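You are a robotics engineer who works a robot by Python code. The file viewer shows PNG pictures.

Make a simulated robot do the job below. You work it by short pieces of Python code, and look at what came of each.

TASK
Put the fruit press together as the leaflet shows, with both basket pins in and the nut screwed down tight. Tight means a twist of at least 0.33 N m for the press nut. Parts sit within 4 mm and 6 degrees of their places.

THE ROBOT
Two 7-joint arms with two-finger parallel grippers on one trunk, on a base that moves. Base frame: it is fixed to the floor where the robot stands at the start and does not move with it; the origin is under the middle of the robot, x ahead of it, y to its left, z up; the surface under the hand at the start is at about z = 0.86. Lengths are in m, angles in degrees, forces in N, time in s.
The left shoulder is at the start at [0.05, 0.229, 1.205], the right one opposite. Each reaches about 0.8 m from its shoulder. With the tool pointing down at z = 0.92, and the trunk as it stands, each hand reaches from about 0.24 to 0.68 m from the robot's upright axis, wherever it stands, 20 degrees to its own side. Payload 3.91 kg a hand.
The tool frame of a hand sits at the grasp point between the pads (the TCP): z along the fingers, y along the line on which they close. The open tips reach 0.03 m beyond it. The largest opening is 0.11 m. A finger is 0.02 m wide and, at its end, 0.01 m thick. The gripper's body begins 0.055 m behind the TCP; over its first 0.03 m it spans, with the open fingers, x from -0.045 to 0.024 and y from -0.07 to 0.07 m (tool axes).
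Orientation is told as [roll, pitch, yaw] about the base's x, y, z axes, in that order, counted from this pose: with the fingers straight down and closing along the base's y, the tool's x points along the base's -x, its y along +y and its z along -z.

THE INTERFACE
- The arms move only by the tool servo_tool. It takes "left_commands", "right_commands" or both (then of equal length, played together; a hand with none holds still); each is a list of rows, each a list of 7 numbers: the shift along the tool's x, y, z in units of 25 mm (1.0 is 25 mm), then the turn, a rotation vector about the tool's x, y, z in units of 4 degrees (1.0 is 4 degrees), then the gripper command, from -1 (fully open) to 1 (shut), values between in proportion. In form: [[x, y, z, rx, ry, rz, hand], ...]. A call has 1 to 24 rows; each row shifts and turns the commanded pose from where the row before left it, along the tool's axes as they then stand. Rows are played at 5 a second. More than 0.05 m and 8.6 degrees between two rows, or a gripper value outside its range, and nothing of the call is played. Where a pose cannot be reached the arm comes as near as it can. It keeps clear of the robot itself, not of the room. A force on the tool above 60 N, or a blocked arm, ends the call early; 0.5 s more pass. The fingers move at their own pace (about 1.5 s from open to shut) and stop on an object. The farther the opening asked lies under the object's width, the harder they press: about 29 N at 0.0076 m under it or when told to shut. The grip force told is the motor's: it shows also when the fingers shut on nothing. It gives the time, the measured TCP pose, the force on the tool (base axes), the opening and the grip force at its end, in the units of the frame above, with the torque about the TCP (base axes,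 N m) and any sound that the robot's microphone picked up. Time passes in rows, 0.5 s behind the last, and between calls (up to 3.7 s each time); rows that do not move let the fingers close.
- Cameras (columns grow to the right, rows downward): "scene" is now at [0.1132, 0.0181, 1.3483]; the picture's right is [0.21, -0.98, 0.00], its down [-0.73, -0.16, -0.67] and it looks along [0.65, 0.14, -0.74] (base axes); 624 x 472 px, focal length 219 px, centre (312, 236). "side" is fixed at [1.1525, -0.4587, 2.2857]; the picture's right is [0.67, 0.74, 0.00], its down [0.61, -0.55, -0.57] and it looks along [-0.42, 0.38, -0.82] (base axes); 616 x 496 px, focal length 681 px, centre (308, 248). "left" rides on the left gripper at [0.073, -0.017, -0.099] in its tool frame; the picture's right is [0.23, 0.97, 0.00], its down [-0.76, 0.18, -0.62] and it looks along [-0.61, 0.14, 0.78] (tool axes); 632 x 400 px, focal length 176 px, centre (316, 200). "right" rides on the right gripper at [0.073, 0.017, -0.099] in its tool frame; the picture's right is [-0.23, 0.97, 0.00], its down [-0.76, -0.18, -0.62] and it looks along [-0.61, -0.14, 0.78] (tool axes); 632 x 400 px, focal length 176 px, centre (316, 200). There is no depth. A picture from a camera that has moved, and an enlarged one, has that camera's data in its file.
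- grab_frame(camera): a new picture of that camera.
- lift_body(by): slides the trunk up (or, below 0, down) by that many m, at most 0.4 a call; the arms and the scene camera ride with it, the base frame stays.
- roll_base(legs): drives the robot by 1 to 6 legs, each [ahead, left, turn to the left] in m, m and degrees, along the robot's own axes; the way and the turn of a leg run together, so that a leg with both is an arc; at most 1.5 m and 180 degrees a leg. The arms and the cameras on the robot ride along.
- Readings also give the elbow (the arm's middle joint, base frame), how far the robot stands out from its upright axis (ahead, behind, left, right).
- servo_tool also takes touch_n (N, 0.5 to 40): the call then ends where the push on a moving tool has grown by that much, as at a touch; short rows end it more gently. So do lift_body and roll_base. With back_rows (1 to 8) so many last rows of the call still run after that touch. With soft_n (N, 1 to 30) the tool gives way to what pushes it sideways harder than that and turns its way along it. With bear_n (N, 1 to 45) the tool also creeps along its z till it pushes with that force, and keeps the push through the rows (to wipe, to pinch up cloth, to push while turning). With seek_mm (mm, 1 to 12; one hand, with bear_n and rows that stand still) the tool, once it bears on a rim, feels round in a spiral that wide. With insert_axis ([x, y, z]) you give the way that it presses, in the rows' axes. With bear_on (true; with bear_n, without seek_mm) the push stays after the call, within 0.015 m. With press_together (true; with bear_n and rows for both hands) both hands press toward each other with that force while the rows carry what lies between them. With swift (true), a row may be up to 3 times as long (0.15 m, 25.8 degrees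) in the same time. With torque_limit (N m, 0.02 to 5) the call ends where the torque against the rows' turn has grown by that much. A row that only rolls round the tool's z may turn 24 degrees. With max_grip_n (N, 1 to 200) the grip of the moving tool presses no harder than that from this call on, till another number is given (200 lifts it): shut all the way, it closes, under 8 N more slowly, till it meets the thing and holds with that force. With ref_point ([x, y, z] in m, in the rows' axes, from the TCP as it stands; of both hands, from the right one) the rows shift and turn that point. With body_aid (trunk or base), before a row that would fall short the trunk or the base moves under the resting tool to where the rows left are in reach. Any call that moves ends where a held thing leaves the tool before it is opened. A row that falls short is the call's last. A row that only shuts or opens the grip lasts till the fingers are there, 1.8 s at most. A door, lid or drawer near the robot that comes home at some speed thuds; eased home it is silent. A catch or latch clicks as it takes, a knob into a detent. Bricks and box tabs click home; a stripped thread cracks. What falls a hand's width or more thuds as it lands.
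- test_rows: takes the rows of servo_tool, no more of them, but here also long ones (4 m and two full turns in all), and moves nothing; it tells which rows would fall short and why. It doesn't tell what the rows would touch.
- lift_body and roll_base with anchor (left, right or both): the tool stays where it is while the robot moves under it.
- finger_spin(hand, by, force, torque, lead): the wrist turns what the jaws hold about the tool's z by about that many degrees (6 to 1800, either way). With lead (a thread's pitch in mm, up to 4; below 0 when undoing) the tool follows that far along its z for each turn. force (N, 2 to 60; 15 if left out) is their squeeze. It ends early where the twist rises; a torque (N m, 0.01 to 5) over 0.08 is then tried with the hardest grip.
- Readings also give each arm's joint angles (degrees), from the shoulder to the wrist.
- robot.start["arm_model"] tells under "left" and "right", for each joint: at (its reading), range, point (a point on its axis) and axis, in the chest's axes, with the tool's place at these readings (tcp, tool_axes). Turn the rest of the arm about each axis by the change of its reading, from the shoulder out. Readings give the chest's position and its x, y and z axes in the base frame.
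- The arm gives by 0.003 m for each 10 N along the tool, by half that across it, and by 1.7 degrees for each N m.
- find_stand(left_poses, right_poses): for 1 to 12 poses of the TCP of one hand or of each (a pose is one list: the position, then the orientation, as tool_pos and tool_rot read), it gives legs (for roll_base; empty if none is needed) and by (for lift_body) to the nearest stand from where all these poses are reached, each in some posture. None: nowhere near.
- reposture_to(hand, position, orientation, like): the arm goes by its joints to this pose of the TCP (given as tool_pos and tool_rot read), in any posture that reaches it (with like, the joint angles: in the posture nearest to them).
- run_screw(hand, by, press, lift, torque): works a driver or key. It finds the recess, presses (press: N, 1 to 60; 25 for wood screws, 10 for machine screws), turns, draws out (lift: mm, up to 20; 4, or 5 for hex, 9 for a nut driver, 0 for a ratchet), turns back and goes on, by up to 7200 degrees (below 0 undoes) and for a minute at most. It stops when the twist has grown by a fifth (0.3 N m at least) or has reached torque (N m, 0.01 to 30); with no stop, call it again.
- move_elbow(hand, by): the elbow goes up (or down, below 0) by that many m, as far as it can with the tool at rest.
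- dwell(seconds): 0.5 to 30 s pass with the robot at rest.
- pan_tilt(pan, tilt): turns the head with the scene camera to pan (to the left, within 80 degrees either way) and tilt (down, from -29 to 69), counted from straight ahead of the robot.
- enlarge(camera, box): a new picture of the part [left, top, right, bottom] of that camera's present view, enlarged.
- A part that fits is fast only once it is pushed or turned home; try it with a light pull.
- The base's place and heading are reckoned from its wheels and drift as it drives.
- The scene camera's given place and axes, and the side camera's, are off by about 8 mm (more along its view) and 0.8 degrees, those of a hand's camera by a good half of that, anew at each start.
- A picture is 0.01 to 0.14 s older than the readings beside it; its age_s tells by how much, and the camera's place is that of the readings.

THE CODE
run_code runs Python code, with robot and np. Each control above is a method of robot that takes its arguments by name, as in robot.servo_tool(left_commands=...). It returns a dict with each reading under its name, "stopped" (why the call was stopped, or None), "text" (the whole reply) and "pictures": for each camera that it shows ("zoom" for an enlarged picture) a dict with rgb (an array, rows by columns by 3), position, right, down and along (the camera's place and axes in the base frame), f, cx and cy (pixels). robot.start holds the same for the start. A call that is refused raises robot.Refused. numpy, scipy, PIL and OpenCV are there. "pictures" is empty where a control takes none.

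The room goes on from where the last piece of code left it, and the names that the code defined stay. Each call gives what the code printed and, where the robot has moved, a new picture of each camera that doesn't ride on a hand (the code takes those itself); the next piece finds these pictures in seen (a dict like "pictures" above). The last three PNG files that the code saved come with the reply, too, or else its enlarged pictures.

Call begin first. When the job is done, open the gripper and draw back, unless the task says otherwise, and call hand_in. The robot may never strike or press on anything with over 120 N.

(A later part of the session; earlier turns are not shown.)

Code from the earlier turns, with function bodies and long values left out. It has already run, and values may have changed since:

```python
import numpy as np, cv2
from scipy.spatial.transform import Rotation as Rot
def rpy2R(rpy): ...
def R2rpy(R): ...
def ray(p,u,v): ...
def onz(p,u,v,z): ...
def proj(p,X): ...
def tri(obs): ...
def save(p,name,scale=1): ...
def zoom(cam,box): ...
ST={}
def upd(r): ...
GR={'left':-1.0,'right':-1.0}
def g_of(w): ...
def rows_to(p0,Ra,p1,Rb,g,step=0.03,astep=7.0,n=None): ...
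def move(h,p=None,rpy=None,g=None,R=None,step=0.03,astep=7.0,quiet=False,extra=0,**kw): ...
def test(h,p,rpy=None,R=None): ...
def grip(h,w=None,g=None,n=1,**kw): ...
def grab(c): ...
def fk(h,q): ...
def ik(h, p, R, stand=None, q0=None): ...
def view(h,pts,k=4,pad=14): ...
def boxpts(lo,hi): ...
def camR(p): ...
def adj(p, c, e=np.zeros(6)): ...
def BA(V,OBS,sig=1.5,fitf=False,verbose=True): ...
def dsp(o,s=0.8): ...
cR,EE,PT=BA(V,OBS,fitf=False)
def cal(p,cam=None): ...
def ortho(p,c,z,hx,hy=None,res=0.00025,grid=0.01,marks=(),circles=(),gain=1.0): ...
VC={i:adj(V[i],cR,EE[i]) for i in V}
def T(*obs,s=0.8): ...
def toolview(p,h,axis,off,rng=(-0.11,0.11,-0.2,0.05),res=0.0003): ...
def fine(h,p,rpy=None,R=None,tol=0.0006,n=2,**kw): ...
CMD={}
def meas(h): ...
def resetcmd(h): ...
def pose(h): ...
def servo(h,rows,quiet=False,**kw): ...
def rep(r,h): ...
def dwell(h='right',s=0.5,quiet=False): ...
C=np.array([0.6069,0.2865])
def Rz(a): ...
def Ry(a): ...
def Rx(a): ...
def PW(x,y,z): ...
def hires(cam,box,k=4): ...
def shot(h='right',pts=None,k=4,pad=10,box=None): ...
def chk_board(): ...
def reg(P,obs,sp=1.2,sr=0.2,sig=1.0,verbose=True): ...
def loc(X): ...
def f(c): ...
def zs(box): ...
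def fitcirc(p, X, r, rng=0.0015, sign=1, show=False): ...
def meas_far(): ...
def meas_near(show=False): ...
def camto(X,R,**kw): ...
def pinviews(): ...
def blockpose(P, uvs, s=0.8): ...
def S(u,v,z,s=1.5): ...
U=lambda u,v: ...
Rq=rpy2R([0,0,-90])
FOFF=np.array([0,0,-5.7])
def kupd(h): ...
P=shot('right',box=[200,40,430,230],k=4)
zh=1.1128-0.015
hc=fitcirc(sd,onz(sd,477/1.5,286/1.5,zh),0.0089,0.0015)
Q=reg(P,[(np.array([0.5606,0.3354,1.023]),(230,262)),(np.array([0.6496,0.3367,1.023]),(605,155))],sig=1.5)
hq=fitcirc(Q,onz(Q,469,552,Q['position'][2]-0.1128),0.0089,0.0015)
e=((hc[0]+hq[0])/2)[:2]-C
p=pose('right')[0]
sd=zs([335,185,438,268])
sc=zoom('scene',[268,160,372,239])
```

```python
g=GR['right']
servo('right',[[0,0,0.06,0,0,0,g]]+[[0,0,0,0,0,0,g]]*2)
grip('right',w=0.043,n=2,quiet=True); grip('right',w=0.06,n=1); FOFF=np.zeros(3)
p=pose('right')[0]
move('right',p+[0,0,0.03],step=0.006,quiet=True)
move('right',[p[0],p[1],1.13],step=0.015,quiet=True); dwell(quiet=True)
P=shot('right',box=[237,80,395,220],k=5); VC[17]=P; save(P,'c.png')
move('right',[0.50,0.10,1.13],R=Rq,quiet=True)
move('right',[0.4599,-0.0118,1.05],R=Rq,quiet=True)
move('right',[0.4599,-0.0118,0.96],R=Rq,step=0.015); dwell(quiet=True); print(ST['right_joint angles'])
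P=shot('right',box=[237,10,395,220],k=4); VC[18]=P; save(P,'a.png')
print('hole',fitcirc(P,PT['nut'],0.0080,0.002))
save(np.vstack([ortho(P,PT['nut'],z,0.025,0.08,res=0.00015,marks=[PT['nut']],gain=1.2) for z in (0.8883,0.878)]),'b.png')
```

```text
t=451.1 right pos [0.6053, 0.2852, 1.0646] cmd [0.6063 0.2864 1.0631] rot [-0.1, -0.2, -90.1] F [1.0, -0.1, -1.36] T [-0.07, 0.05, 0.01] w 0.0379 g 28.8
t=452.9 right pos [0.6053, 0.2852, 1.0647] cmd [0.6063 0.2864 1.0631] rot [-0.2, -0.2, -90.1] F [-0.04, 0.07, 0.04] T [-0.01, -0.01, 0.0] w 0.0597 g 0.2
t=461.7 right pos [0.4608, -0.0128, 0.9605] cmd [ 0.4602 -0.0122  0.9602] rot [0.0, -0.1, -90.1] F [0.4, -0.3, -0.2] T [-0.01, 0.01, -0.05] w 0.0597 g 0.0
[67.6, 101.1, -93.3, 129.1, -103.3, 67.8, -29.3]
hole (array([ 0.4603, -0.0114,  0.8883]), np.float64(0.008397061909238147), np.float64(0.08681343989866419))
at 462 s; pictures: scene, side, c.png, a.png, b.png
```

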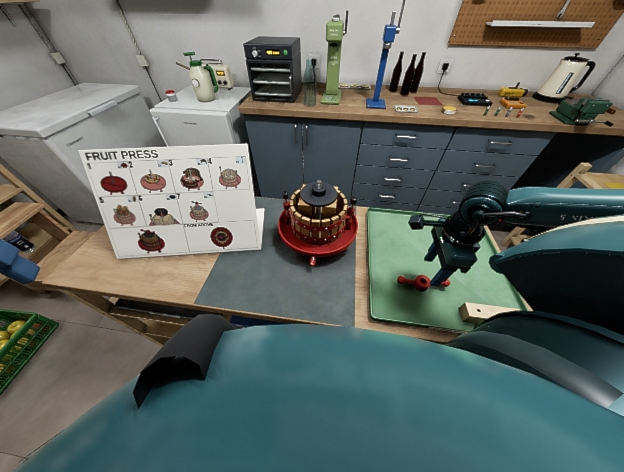

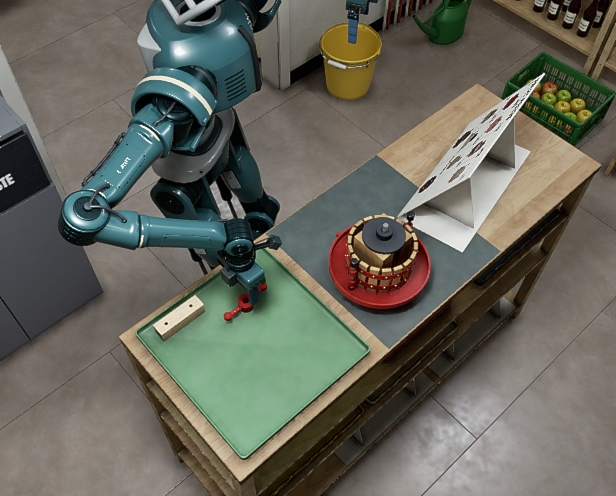

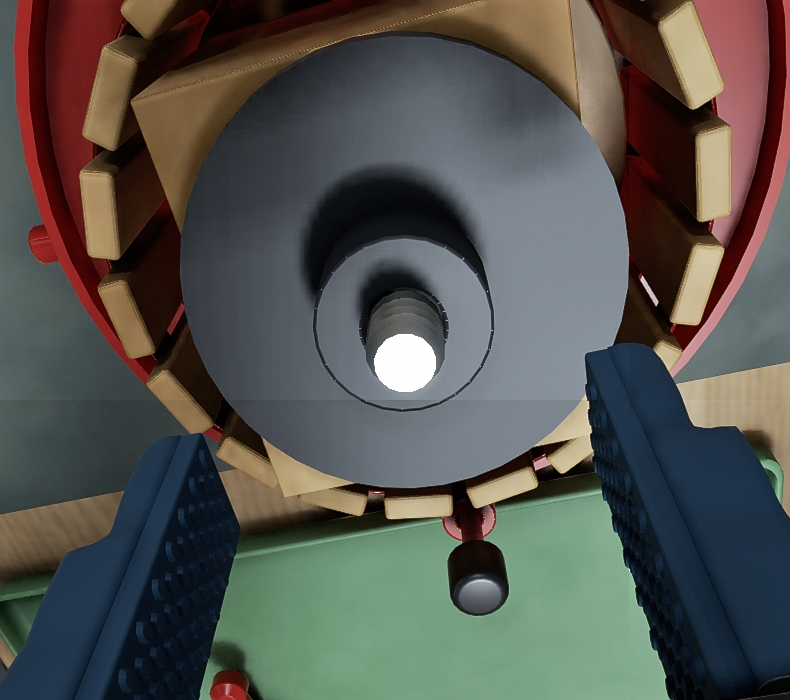

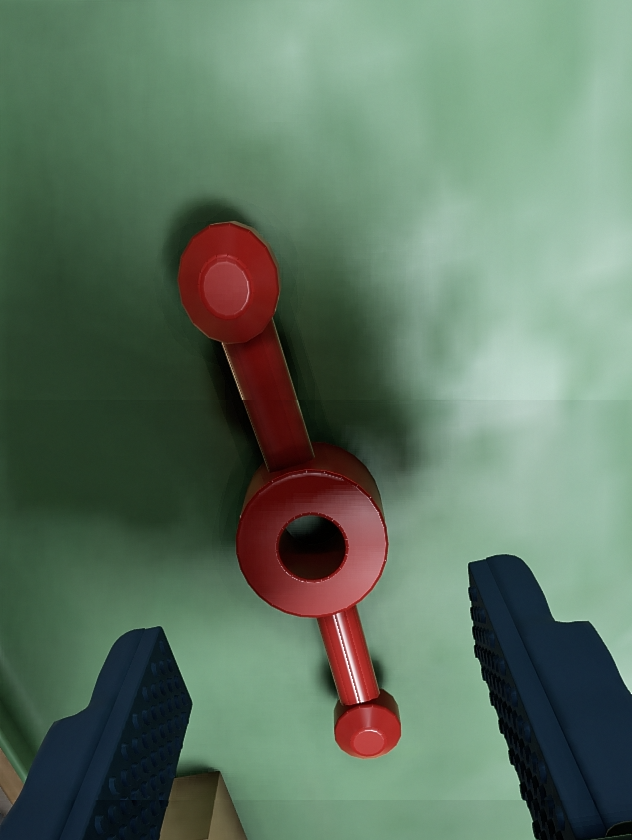

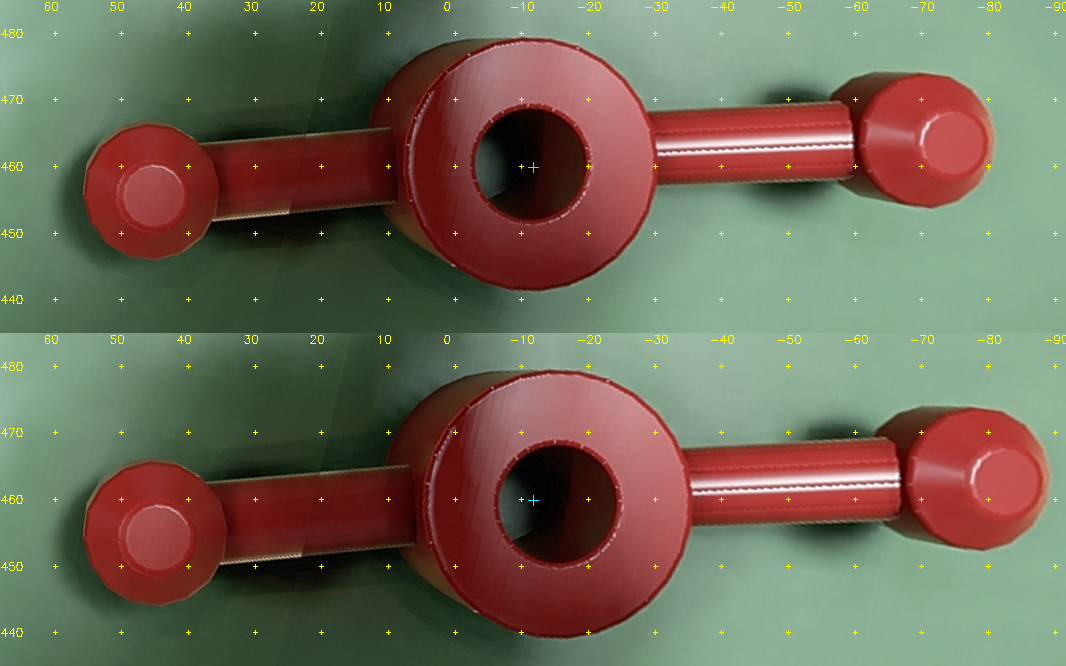

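```python
Rn_=rpy2R([0,0,-86.1])
move('right',[0.4602,-0.0116,0.91],R=Rn_,step=0.008,quiet=True)
move('right',[0.4602,-0.0116,0.8985],R=Rn_,step=0.003,touch_n=4)
grip('right',g=1); dwell()
grip_pose=pose('right')
assert 0.033<ST['right_width']<0.04
P0=shot('right',box=[237,30,395,230],k=4)
h0=fitcirc(P0,np.array([0.4602,-0.0116,0.8883]),0.0084,0.002); print(h0, P0['position'])
move('right',grip_pose[0]+[0,0,0.02],step=0.005); dwell()
P1=shot('right',box=[237,30,395,230],k=4); save(np.hstack([P0['rgb'],P1['rgb']]),'a.png',0.8)
```

```text
t=465.3 right pos [0.4603, -0.0115, 0.898] cmd [ 0.4602 -0.0116  0.8984] rot [0.1, -0.1, -86.3] F [-0.1, -0.1, 0.0] T [0.02, 0.0, -0.02] w 0.0597 g 0.0
t=466.0 right pos [0.46, -0.0116, 0.8978] cmd [ 0.4602 -0.0116  0.8984] rot [0.0, -0.1, -86.3] F [-0.34, -0.38, -0.01] T [-0.01, 0.01, 0.0] w 0.0378 g 28.8
t=466.5 right pos [0.46, -0.0116, 0.8978] cmd [ 0.4602 -0.0116  0.8984] rot [0.1, -0.1, -86.3] F [-0.25, -0.42, -0.09] T [0.04, -0.01, 0.02] w 0.0378 g 28.6
(array([ 0.4602, -0.0108,  0.8883]), np.float64(0.00830842539315831), np.float64(0.05755785300989077)) [0.4711 0.0592 0.9965]
t=467.8 right pos [0.4609, -0.0115, 0.9185] cmd [ 0.4604 -0.0116  0.9184] rot [0.0, -0.1, -86.3] F [0.1, -0.2, -1.6] T [-0.05, 0.02, -0.01] w 0.0378 g 29.1
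t=468.3 right pos [0.4611, -0.0114, 0.9185] cmd [ 0.4604 -0.0116  0.9184] rot [0.0, -0.1, -86.3] F [0.17, -0.75, -2.75] T [-0.01, 0.01, 0.0] w 0.0378 g 28.9
at 468 s; pictures: scene, side, a.png
```

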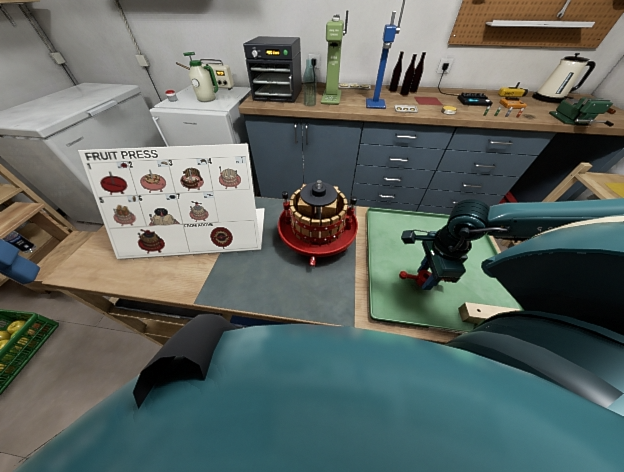

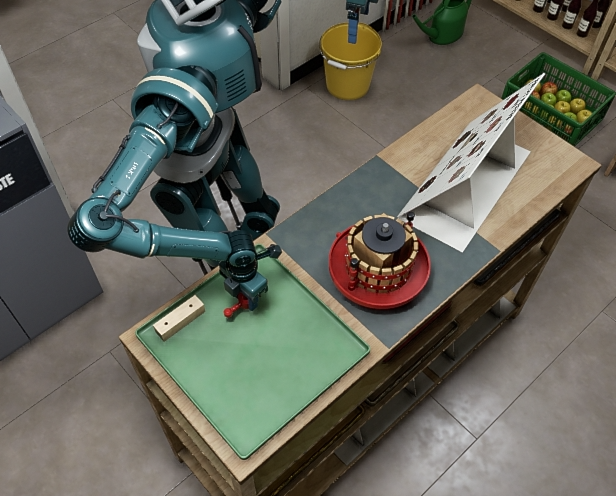

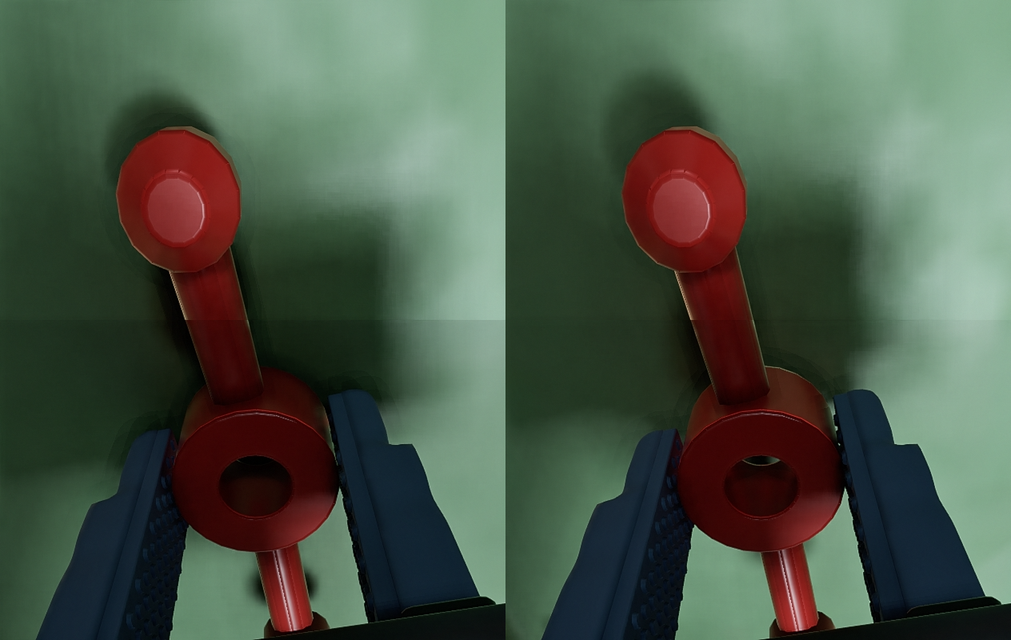

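```python
FOFF=np.array([0,0,-2.4])
move('right',[0.46,-0.0116,1.13],step=0.02,quiet=True)
move('right',[0.55,0.17,1.14],[0,0,-20],step=0.025,quiet=True)
Rs=rpy2R([0,0,30])
move('right',[C[0],C[1],1.135],R=Rs,step=0.015,quiet=True); print(ST['right_joint angles'])
move('right',[C[0],C[1],1.1045],R=Rs,step=0.004,touch_n=4); dwell()
def nutviews(k=4):
    P=shot('right',box=[200,30,430,230],k=k); save(P,'a.png',0.8)
    sd=zs([345,195,425,260]); save(sd,'b.png')
    sc=zoom('scene',[283,155,357,211]); save(sc,'c.png'); return P,sd,sc
P,sd,sc=nutviews()
```

```text
[88.8, 38.5, -75.9, 80.8, -93.3, 103.0, -138.4]
t=478.1 right pos [0.6054, 0.286, 1.1059] cmd [0.6064 0.2863 1.105 ] rot [0.1, 0.2, 30.2] F [0.5, 0.2, -2.5] T [0.01, 0.02, 0.0] w 0.0378 g 28.9
t=478.6 right pos [0.6055, 0.2861, 1.106] cmd [0.6064 0.2863 1.105 ] rot [0.1, 0.2, 30.2] F [-0.33, 0.28, -2.56] T [-0.01, -0.01, 0.02] w 0.0378 g 29.3
at 479 s; pictures: scene, side, a.png, b.png, c.png
```

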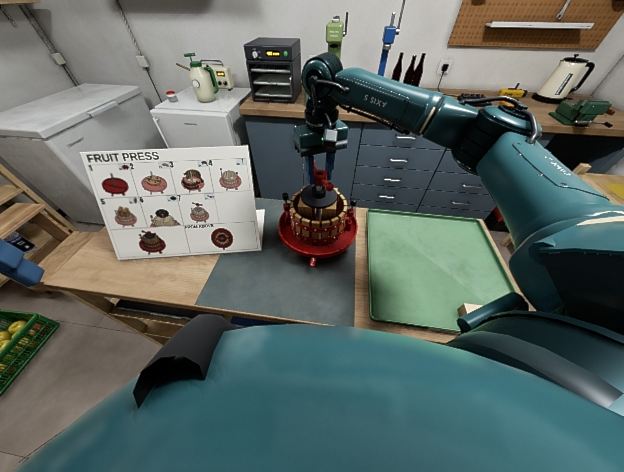

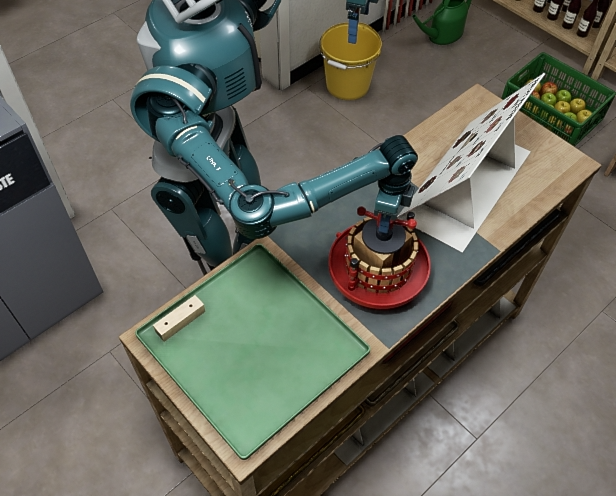

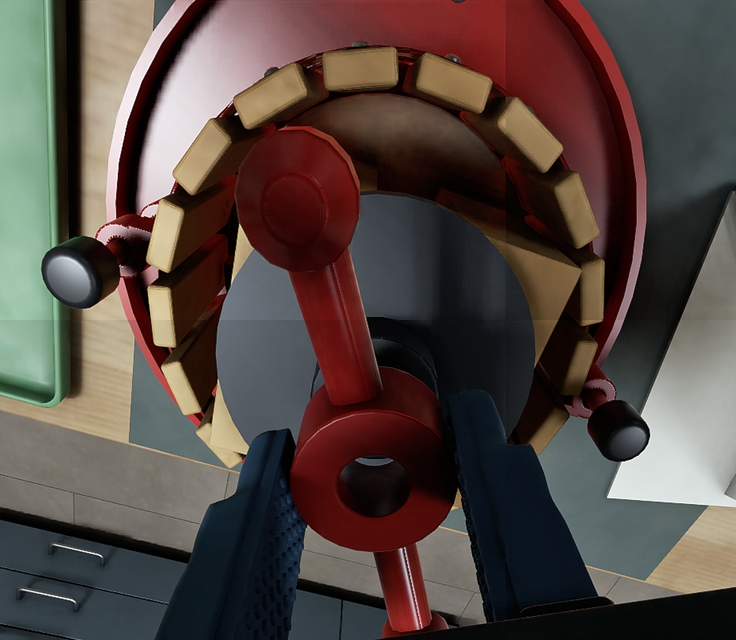

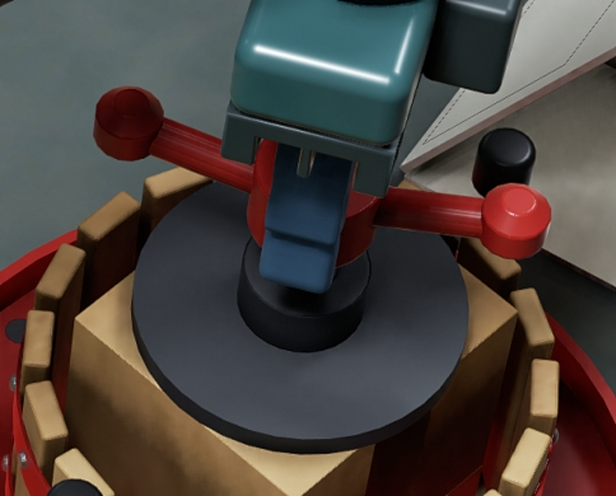

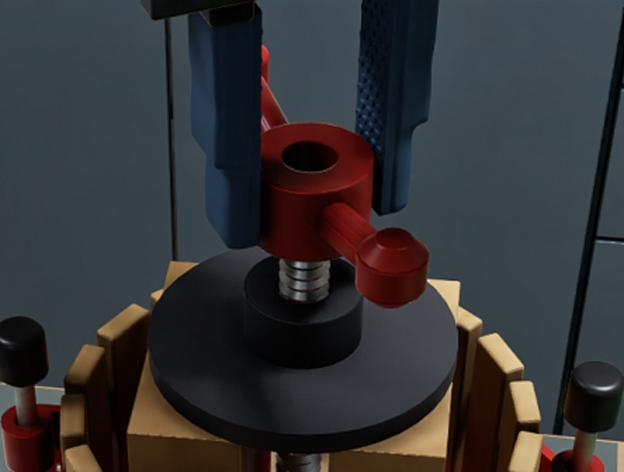

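```python
zk=1.1055-0.8982+0.894
a=onz(sd,131,102,zk); b=onz(sd,518,200,zk); print('knobs mid',loc((a+b)/2),np.linalg.norm(a-b))
Q=reg(P,[(np.array([0.5606,0.3354,1.023]),U(581,267))],sig=1.0)
hq=fitcirc(Q,onz(Q,*U(374,486),Q['position'][2]-0.1082),0.0083,0.0015); print('hand',loc(hq[0]),hq[1:])
e=hq[0][:2]-C
p=pose('right')[0]
if np.linalg.norm(e)<0.003:
    move('right',p-np.r_[e*0.8,0.001],step=0.002,extra=1)
    p=pose('right')[0]
    r=move('right',[p[0],p[1],1.085],step=0.0009,touch_n=5); dwell()
    P,sd,sc=nutviews()
```

```text
knobs mid [  -2.2    1.3 1101.3] 0.11420625896224405
reg [ 1.31 -0.14  0.09 -0.01 -0.12 -0.05] res [[-0.1, 0.2]]
hand [   0.8   -0.3 1096.1] (np.float64(0.008320010724137714), np.float64(0.0827953643137598))
t=479.1 right pos [0.6055, 0.286, 1.1045] cmd [0.6057 0.2864 1.1041] rot [0.0, 0.2, 30.2] F [-0.1, 0.2, -2.1] T [0.0, -0.04, 0.01] w 0.0378 g 28.7
t=481.1 right pos [0.6065, 0.2866, 1.0995] cmd [0.6057 0.2864 1.0995] rot [0.1, 0.0, 30.2] F [2.2, 1.5, -2.6] T [-0.02, -0.01, 0.05] w 0.0378 g 28.8
   * stopped in row 7 (right hand) : the force on the tool changed by as much as was asked; the commanded pose now lies on the row's line, as far along as the tool got
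t=481.6 right pos [0.6065, 0.2866, 1.0995] cmd [0.6057 0.2864 1.0995] rot [0.1, 0.0, 30.2] F [3.43, 1.42, -2.17] T [-0.02, 0.05, 0.04] w 0.0378 g 29.1
at 482 s; pictures: scene, side, a.png, b.png, c.png
```

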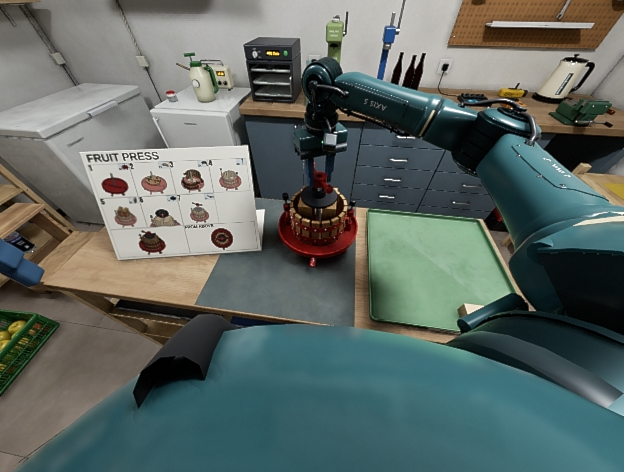

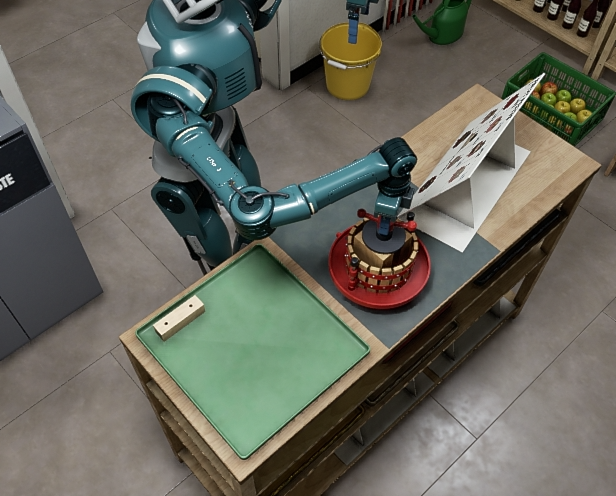

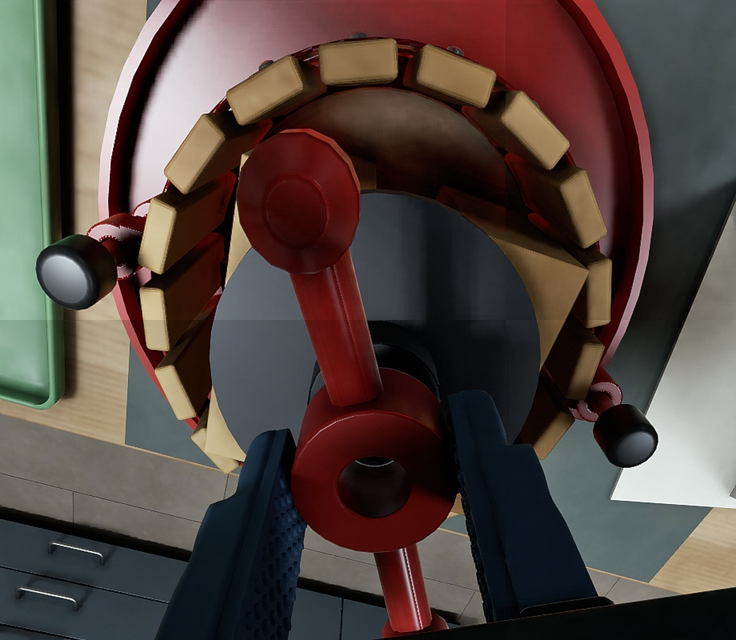

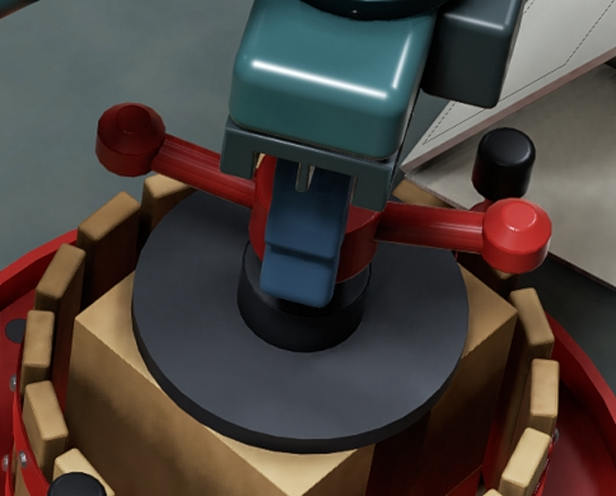

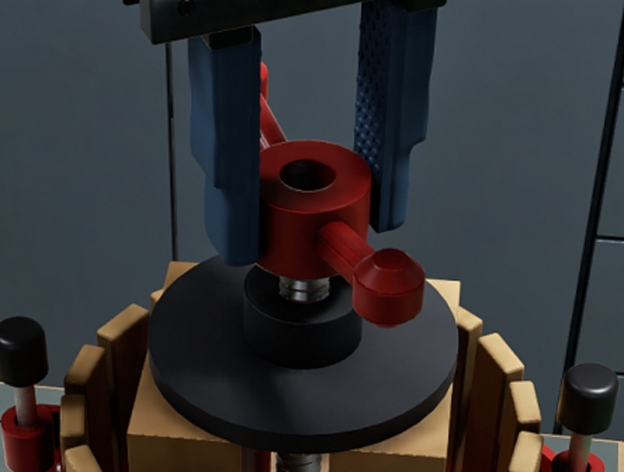

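```python
g=GR['right']
def nudge(d,n=3,quiet=False):
    p,R=pose('right'); g=GR['right']
    return servo('right',[[float(x) for x in R.T@np.array(d)/0.025]+[0,0,0,g]]+[[0,0,0,0,0,0,g]]*n,quiet=quiet)
r=nudge([0.0008,0.0003,0])
for i in range(4):
    F=np.array(r['right_mean force'])
    if F[2]>1.5: break
    r=nudge([F[0]*0.00015,F[1]*0.00015,-0.001])
```

```text
t=482.5 right pos [0.6065, 0.2866, 1.0995] cmd [0.6065 0.2867 1.0995] rot [0.1, 0.0, 30.2] F [2.63, 1.02, -2.3] T [-0.05, 0.02, 0.04] w 0.0378 g 29.0
t=483.4 right pos [0.6065, 0.2866, 1.0995] cmd [0.6069 0.2869 1.0985] rot [0.1, 0.0, 30.2] F [2.45, 0.95, -0.47] T [-0.04, 0.02, 0.03] w 0.0378 g 29.0
t=484.3 right pos [0.6065, 0.2866, 1.0995] cmd [0.6072 0.287  1.0975] rot [0.1, 0.0, 30.2] F [0.67, -0.21, 2.07] T [-0.04, 0.0, 0.01] w 0.0378 g 29.2
at 484 s; pictures: scene, side
```

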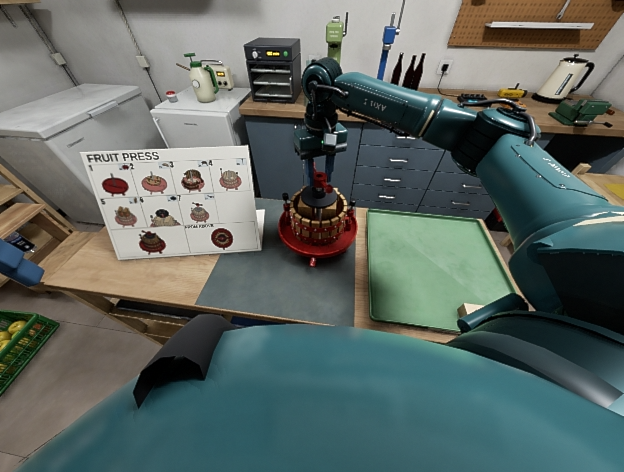

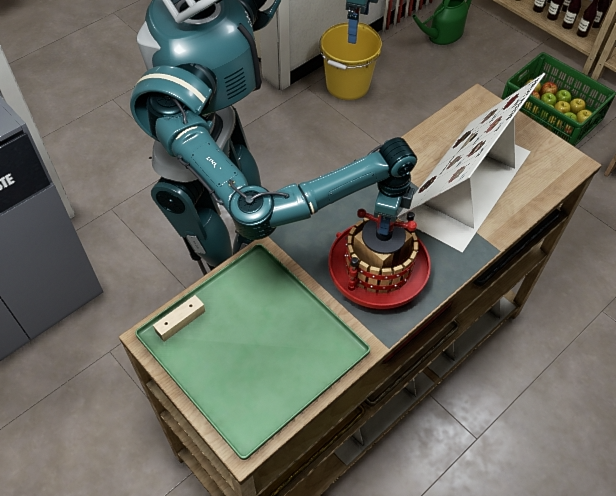

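```python
def turn(deg,per=6.0,lead=0.004,d=(0,0,0),limit=0.2,still=3,quiet=False,**kw):
    p,R=pose('right'); g=GR['right']; n=int(np.ceil(abs(deg)/per)); rows=[]; Rk=R.copy()
    dv=np.array(d,float)+[0,0,-lead*deg/360]
    for i in range(n):
        ax=Rk.T@np.array([0,0,-1.])
        rows.append([float(x) for x in np.r_[Rk.T@dv/n/0.025,ax*deg/n/4]]+[g]); Rk=Rk@Rot.from_rotvec(ax*np.radians(deg/n)).as_matrix()
    rows+=[[0,0,0,0,0,0,g]]*still
    if limit: kw['torque_limit']=limit
    return servo('right',rows,quiet=quiet,**kw)
def kupd(h): pass
def Fm(r): return np.array(r.get('right_mean force',r['right_force']))
for i in range(3):
    F=Fm(r)
    r=turn(60,d=[F[0]*0.00012,F[1]*0.00012,0])
    if r['stopped'] or np.linalg.norm(Fm(r))>12: break
P,sd,sc=nutviews()
```

```text
t=487.0 right pos [0.6069, 0.2863, 1.0983] cmd [0.6073 0.287  1.0968] rot [0.1, 0.1, -30.0] F [-1.99, -1.03, 0.8] T [0.01, -0.02, 0.03] w 0.0378 g 29.0
t=489.7 right pos [0.6057, 0.2852, 1.0982] cmd [0.6071 0.2868 1.0962] rot [0.0, 0.2, -90.1] F [-2.17, -0.45, 2.53] T [0.02, -0.01, 0.07] w 0.0378 g 29.0
t=492.4 right pos [0.606, 0.2859, 1.0966] cmd [0.6068 0.2868 1.0955] rot [0.0, 0.1, -150.1] F [-0.26, -0.96, 4.5] T [-0.02, 0.07, 0.05] w 0.0378 g 29.1
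at 492 s; pictures: scene, side, a.png, b.png, c.png
```

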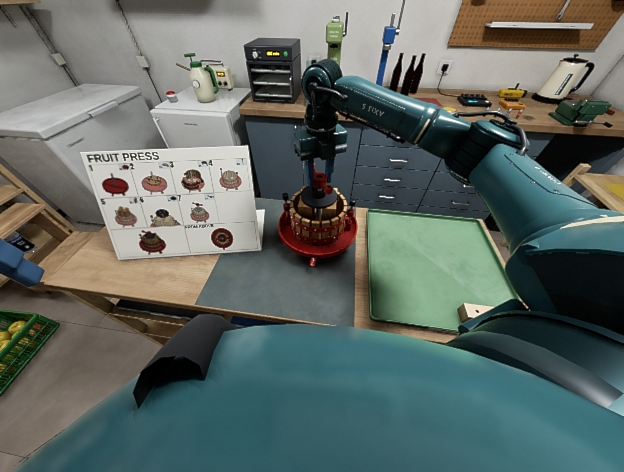

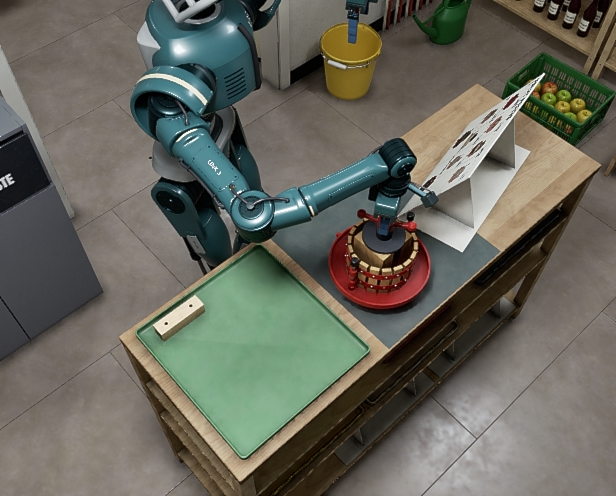

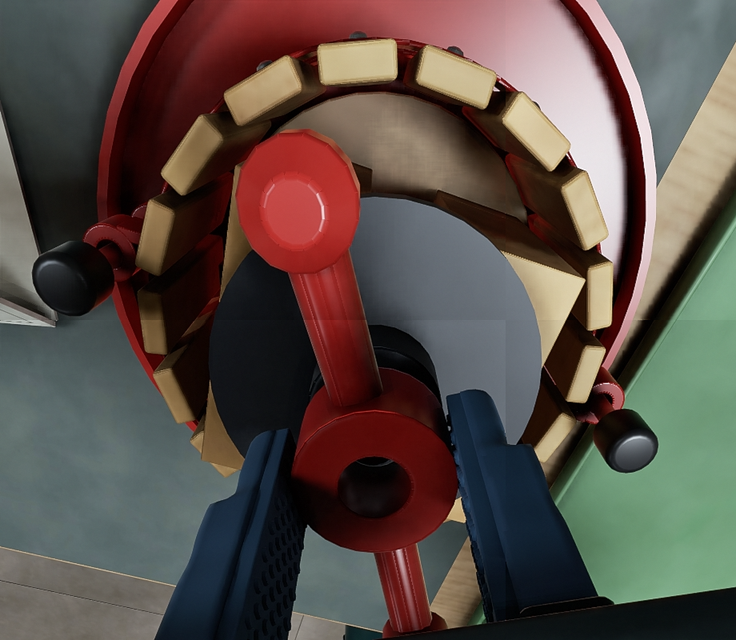

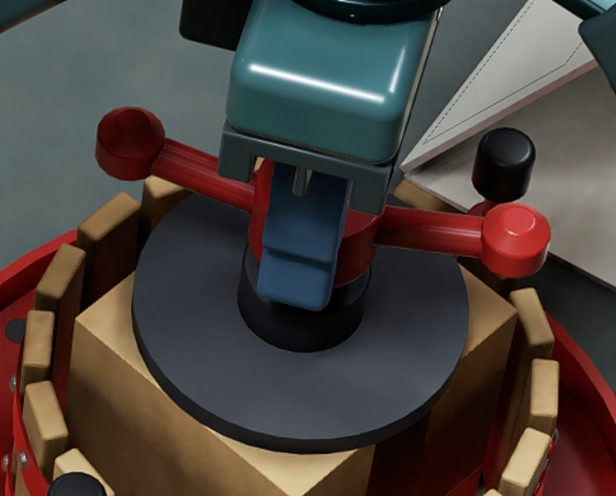

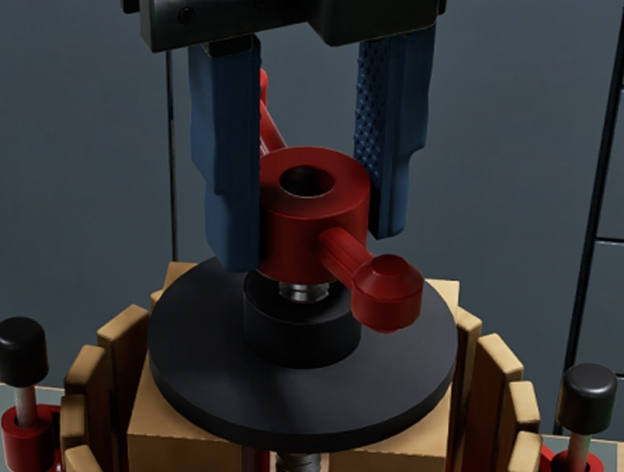

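```python
for i in range(2):
    F=Fm(r)
    r=turn(58,d=[F[0]*0.00012,F[1]*0.00012,(F[2]-0.0)*0.0002])
    if r['stopped'] or np.linalg.norm(Fm(r))>12: break
print(ST['right_joint angles'])
for i in range(5):
    r=nudge([0,0,0.001])
    if Fm(r)[2]<-5.5: break
r=nudge([0,0,(Fm(r)[2]+1)*0.0004])
P,sd,sc=nutviews()
```

```text
t=495.1 right pos [0.6054, 0.2859, 1.0952] cmd [0.6068 0.2867 1.0958] rot [0.0, 0.0, 152.1] F [-0.26, 0.23, 2.43] T [-0.01, 0.04, -0.05] w 0.0378 g 29.5
t=497.8 right pos [0.6062, 0.2866, 1.0958] cmd [0.6068 0.2867 1.0956] rot [0.0, 0.0, 94.1] F [-3.03, -0.73, -0.6] T [0.06, -0.02, 0.04] w 0.0378 g 29.1
[77.3, 37.2, -65.0, 81.6, -102.9, 105.2, 156.4]
t=498.7 right pos [0.6062, 0.2866, 1.0958] cmd [0.6068 0.2867 1.0966] rot [0.0, 0.0, 94.1] F [-2.72, -0.59, -0.03] T [0.04, -0.03, 0.08] w 0.0378 g 29.2
t=499.6 right pos [0.6062, 0.2866, 1.0958] cmd [0.6068 0.2867 1.0976] rot [0.0, 0.0, 94.1] F [-3.07, -0.79, -3.74] T [0.09, -0.05, 0.03] w 0.0378 g 29.7
t=500.5 right pos [0.6062, 0.2866, 1.0958] cmd [0.6068 0.2867 1.0986] rot [0.0, 0.0, 94.1] F [-2.81, -0.42, -5.32] T [0.09, -0.1, 0.07] w 0.0378 g 28.9
t=501.4 right pos [0.6062, 0.2866, 1.0958] cmd [0.6068 0.2867 1.0996] rot [0.0, 0.0, 94.1] F [-1.56, 0.33, -8.91] T [0.08, -0.06, -0.01] w 0.0378 g 28.8
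t=502.3 right pos [0.6062, 0.2866, 1.0958] cmd [0.6068 0.2867 1.0964] rot [0.0, 0.0, 94.1] F [-1.48, -0.52, -4.49] T [-0.02, 0.0, -0.07] w 0.0378 g 28.9
at 502 s; pictures: scene, side, a.png, b.png, c.png
```

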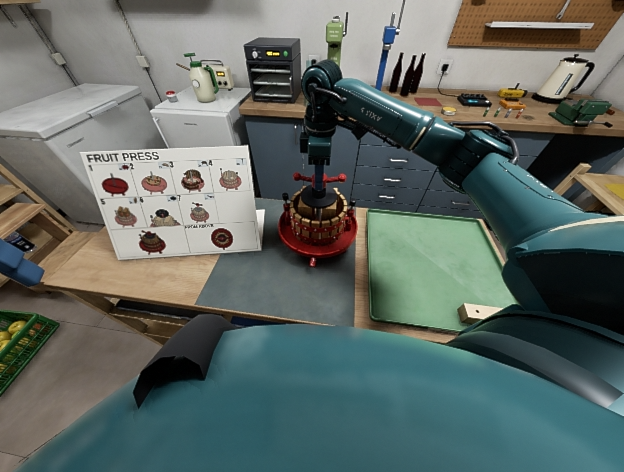

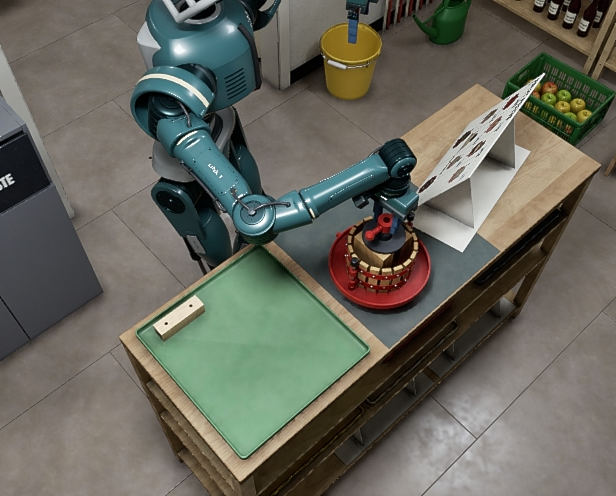

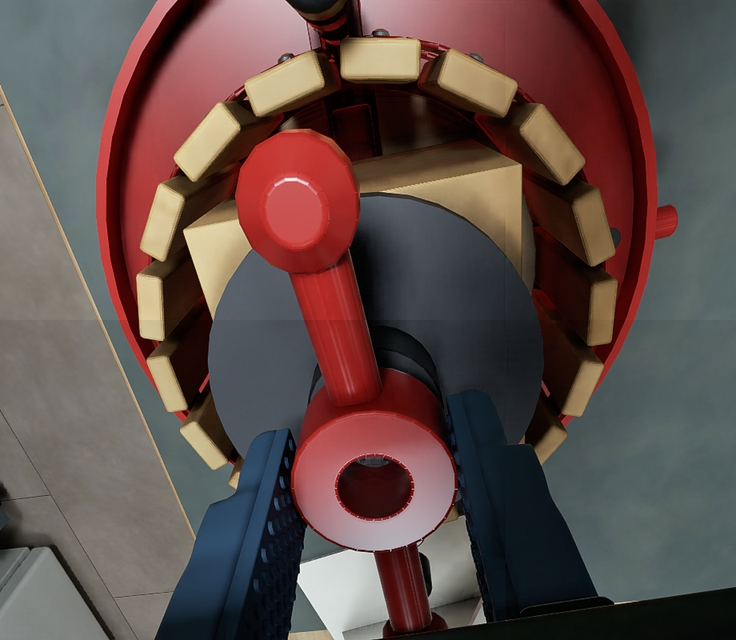

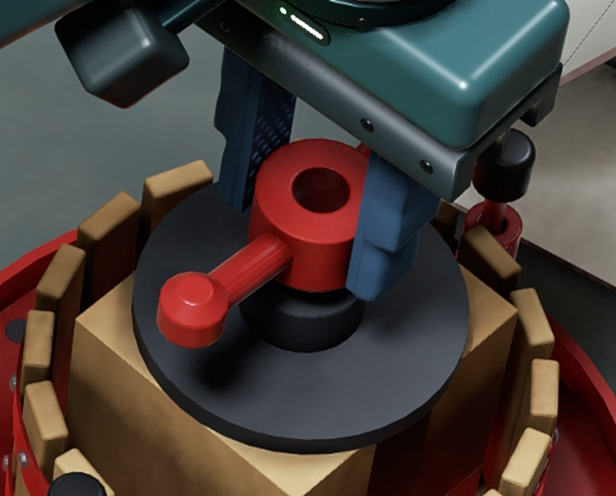

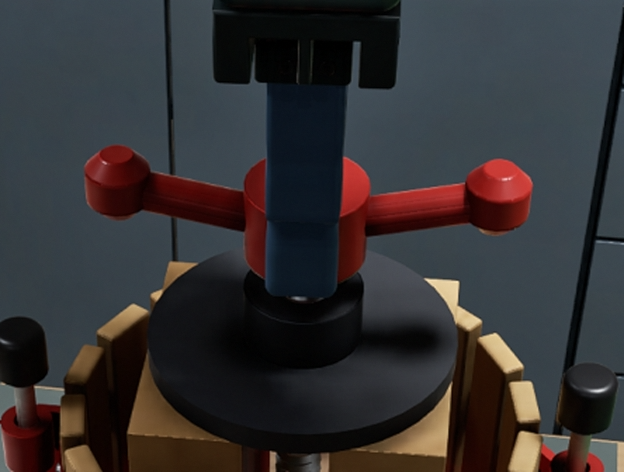

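```python
FOFF=np.zeros(3)
AX=np.array([0.6066,0.2866]); ZN=1.0962; TOT=296
def kupd_free(h='right'):
    p,R,vp,vr=CMD[h]; m,Rm=meas(h); K=0.3
    CMD[h]=[p+K*(m-p),R@Rot.from_rotvec(K*Rot.from_matrix(R.T@Rm).as_rotvec()).as_matrix(),0.4,0.02]
def regrip(back=180,force=200):
    grip('right',w=0.042,n=1,quiet=True); grip('right',w=0.052,n=1,quiet=True); kupd_free()
    p,R=pose('right'); yaw=R2rpy(R)[2]
    r=move('right',np.r_[AX,ZN+0.033],R=rpy2R([0,0,yaw]),step=0.008,quiet=True); kupd_free()
    assert not r['stopped']
    r=turn(-back,per=15,lead=0,limit=None,still=0,quiet=True); kupd_free()
    assert not r['stopped']
    r=move('right',np.r_[AX,ZN+0.012],R=rpy2R([0,0,yaw+back]),step=0.005,quiet=True,touch_n=5); kupd_free()
    assert not r['stopped']
    r=move('right',np.r_[AX,ZN],R=rpy2R([0,0,yaw+back]),step=0.004,quiet=True,touch_n=5)
    assert not r['stopped']
    grip('right',g=1,quiet=True,max_grip_n=force); r=dwell()
    assert 0.036<ST['right_width']<0.04
    return r
def stroke(r,deg=180,chunk=60,per=8):
    global ZN,TOT
    for i in range(int(round(deg/chunk))):
        F=Fm(r); y0=ST['right_tool_rot'][2]
        r=turn(chunk,per=per,d=[F[0]*0.00015,F[1]*0.00015,(F[2]-0.5)*0.0002])
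        dy=(y0-ST['right_tool_rot'][2]+30)%360-30; TOT+=dy; ZN-=0.004*dy/360
        if r['stopped'] or np.linalg.norm(Fm(r))>14: return r,False
    return r,True
for k in range(2):
    r=regrip(); r,ok=stroke(r); print('TOT',TOT,'ZN',ZN)
    if not ok: break
P,sd,sc=nutviews()
```

```text
t=511.5 right pos [0.6066, 0.2873, 1.0955] cmd [0.6066 0.2866 1.0962] rot [-0.1, 0.0, -85.8] F [0.03, 0.12, 0.2] T [-0.03, 0.0, 0.05] w 0.0378 g 29.3
t=513.8 right pos [0.6069, 0.2858, 1.0953] cmd [0.6066 0.2866 1.0955] rot [0.0, 0.0, -146.4] F [-0.16, -3.04, 0.24] T [0.01, -0.06, 0.05] w 0.0378 g 29.5
t=516.1 right pos [0.606, 0.2858, 1.0929] cmd [0.6066 0.2862 1.0948] rot [-0.1, 0.0, 153.8] F [-0.12, -0.83, 0.34] T [-0.01, -0.02, -0.03] w 0.0378 g 28.6
t=518.4 right pos [0.6061, 0.286, 1.0939] cmd [0.6066 0.286  1.0941] rot [-0.1, -0.1, 93.8] F [-0.53, -0.45, 0.0] T [0.01, 0.01, -0.01] w 0.0378 g 29.1
TOT 476.4 ZN 1.0941955555555558
t=528.6 right pos [0.6069, 0.2857, 1.0942] cmd [0.6066 0.2866 1.0942] rot [-0.2, 0.1, -86.0] F [0.2, -0.59, 0.21] T [0.02, -0.02, -0.03] w 0.0378 g 28.7
t=530.9 right pos [0.6062, 0.2855, 1.0921] cmd [0.6066 0.2865 1.0935] rot [0.0, -0.2, -145.8] F [-2.51, -0.82, -0.27] T [-0.01, -0.02, 0.03] w 0.0378 g 28.6
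t=533.2 right pos [0.6056, 0.2863, 1.0933] cmd [0.6063 0.2864 1.0927] rot [-0.2, -0.2, 153.9] F [-2.82, -0.73, 0.28] T [0.0, 0.0, 0.05] w 0.0378 g 28.8
t=535.5 right pos [0.6066, 0.286, 1.092] cmd [0.6058 0.2863 1.0919] rot [0.0, -0.1, 94.1] F [-1.87, 1.93, 0.15] T [0.03, -0.23, 0.07] w 0.0378 g 29.4
TOT 656.3 ZN 1.0921966666666671
at 536 s; pictures: scene, side, a.png, b.png, c.png
```

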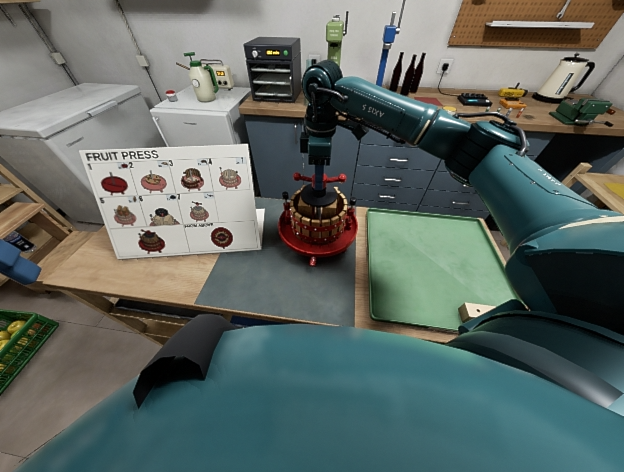

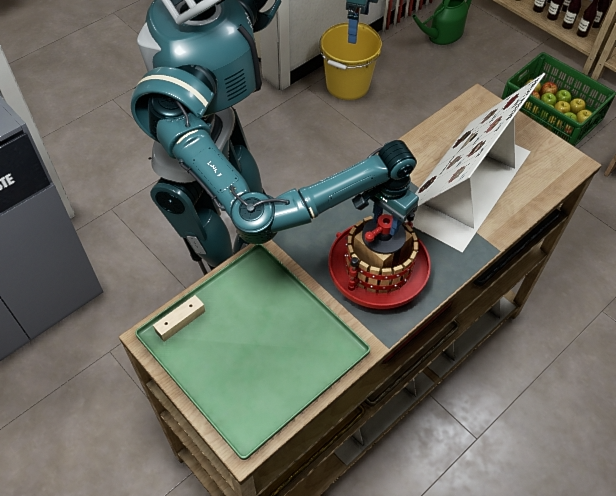

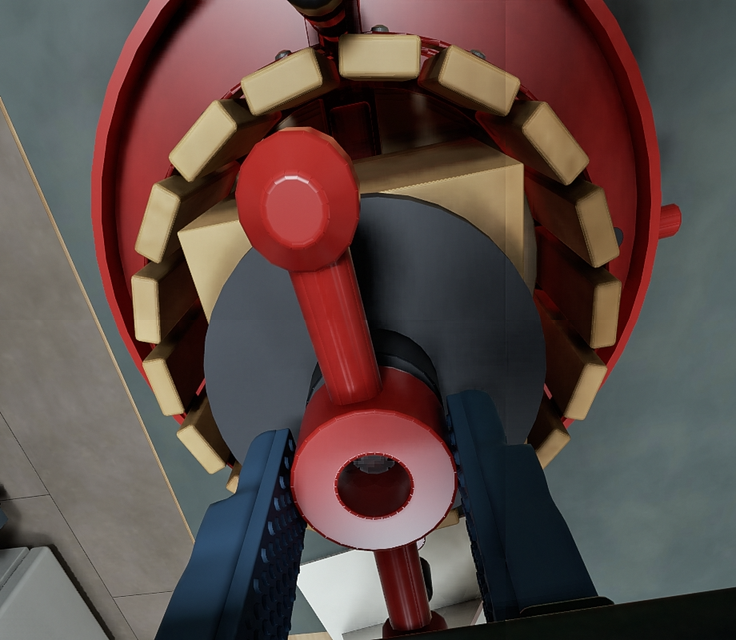

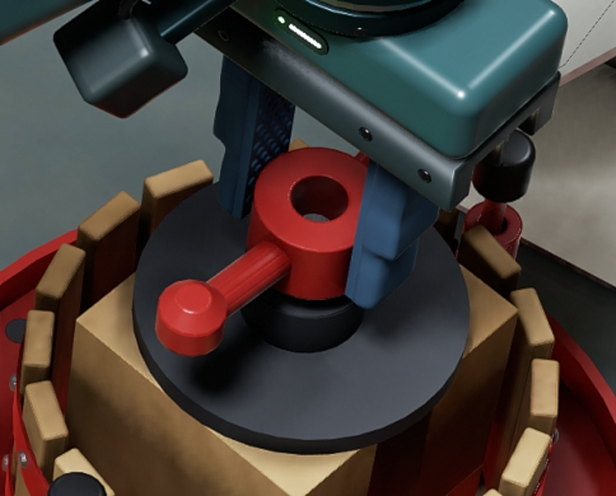

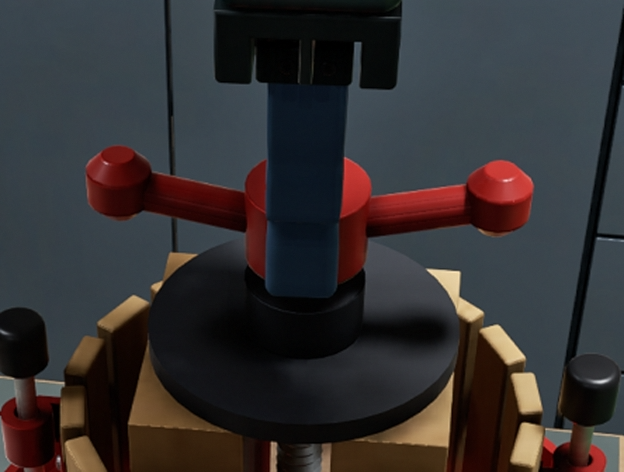

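```python
AX=np.array([0.6062,0.2863])
for k in range(3):
    r=regrip(); r,ok=stroke(r,per=8 if k<2 else 4); print('TOT',TOT,'ZN',ZN)
    if not ok: break
P,sd,sc=nutviews()
```

```text
t=544.8 right pos [0.606, 0.2864, 1.0914] cmd [0.6062 0.2863 1.0922] rot [0.0, -0.2, -86.0] F [1.09, 0.28, 0.36] T [0.05, -0.03, -0.01] w 0.0378 g 28.8
t=547.1 right pos [0.6069, 0.287, 1.0906] cmd [0.6064 0.2863 1.0915] rot [0.0, -0.2, -145.8] F [3.1, -0.83, 0.49] T [0.02, -0.01, 0.06] w 0.0378 g 29.0
t=549.4 right pos [0.6074, 0.285, 1.0909] cmd [0.6068 0.2862 1.0908] rot [0.0, -0.2, 154.0] F [0.88, -0.12, 0.44] T [-0.04, -0.05, 0.03] w 0.0378 g 29.7
t=551.7 right pos [0.6068, 0.2847, 1.0886] cmd [0.607  0.2862 1.0902] rot [0.1, -0.3, 94.1] F [-0.68, -0.89, -0.08] T [-0.02, -0.02, -0.01] w 0.0378 g 28.7
TOT 836.1999999999999 ZN 1.0901977777777785
t=561.6 right pos [0.6065, 0.2879, 1.0905] cmd [0.6062 0.2863 1.0902] rot [0.1, 0.1, -86.1] F [-0.01, -0.37, -0.13] T [0.01, -0.03, -0.03] w 0.0375 g 28.8
t=563.9 right pos [0.606, 0.2865, 1.0898] cmd [0.6062 0.2862 1.0894] rot [0.1, 0.1, -146.0] F [2.44, 0.13, -0.05] T [0.01, 0.04, 0.01] w 0.0375 g 29.2
t=566.2 right pos [0.6062, 0.2855, 1.0884] cmd [0.6066 0.2863 1.0886] rot [0.2, 0.0, 153.8] F [3.08, 0.24, 0.03] T [-0.01, 0.03, 0.05] w 0.0375 g 28.8
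t=568.5 right pos [0.607, 0.2859, 1.089] cmd [0.607  0.2863 1.0879] rot [0.1, 0.1, 93.8] F [-0.28, -2.89, 0.17] T [0.04, 0.04, 0.05] w 0.0375 g 29.0
TOT 1016.3 ZN 1.0881966666666676
t=577.9 right pos [0.6065, 0.2861, 1.0881] cmd [0.6062 0.2863 1.0882] rot [-0.1, -0.3, -85.6] F [-0.07, -0.01, 0.18] T [0.05, -0.01, -0.01] w 0.0374 g 28.9
t=581.6 right pos [0.6046, 0.2856, 1.0868] cmd [0.6062 0.2863 1.0875] rot [-0.1, -0.1, -146.1] F [-3.0, -0.2, 0.0] T [0.0, -0.07, 0.05] w 0.0374 g 29.5
t=585.3 right pos [0.6051, 0.2859, 1.0861] cmd [0.6057 0.2863 1.0867] rot [-0.1, -0.2, 153.9] F [-2.24, -0.74, 0.0] T [0.01, -0.04, 0.01] w 0.0374 g 28.9
t=589.0 right pos [0.6062, 0.2862, 1.0861] cmd [0.6054 0.2862 1.0859] rot [-0.1, -0.2, 94.2] F [0.14, -0.14, 0.68] T [0.03, 0.09, 0.04] w 0.0374 g 29.4
TOT 1196.5 ZN 1.0861944444444456
at 589 s; pictures: scene, side, a.png, b.png, c.png
```

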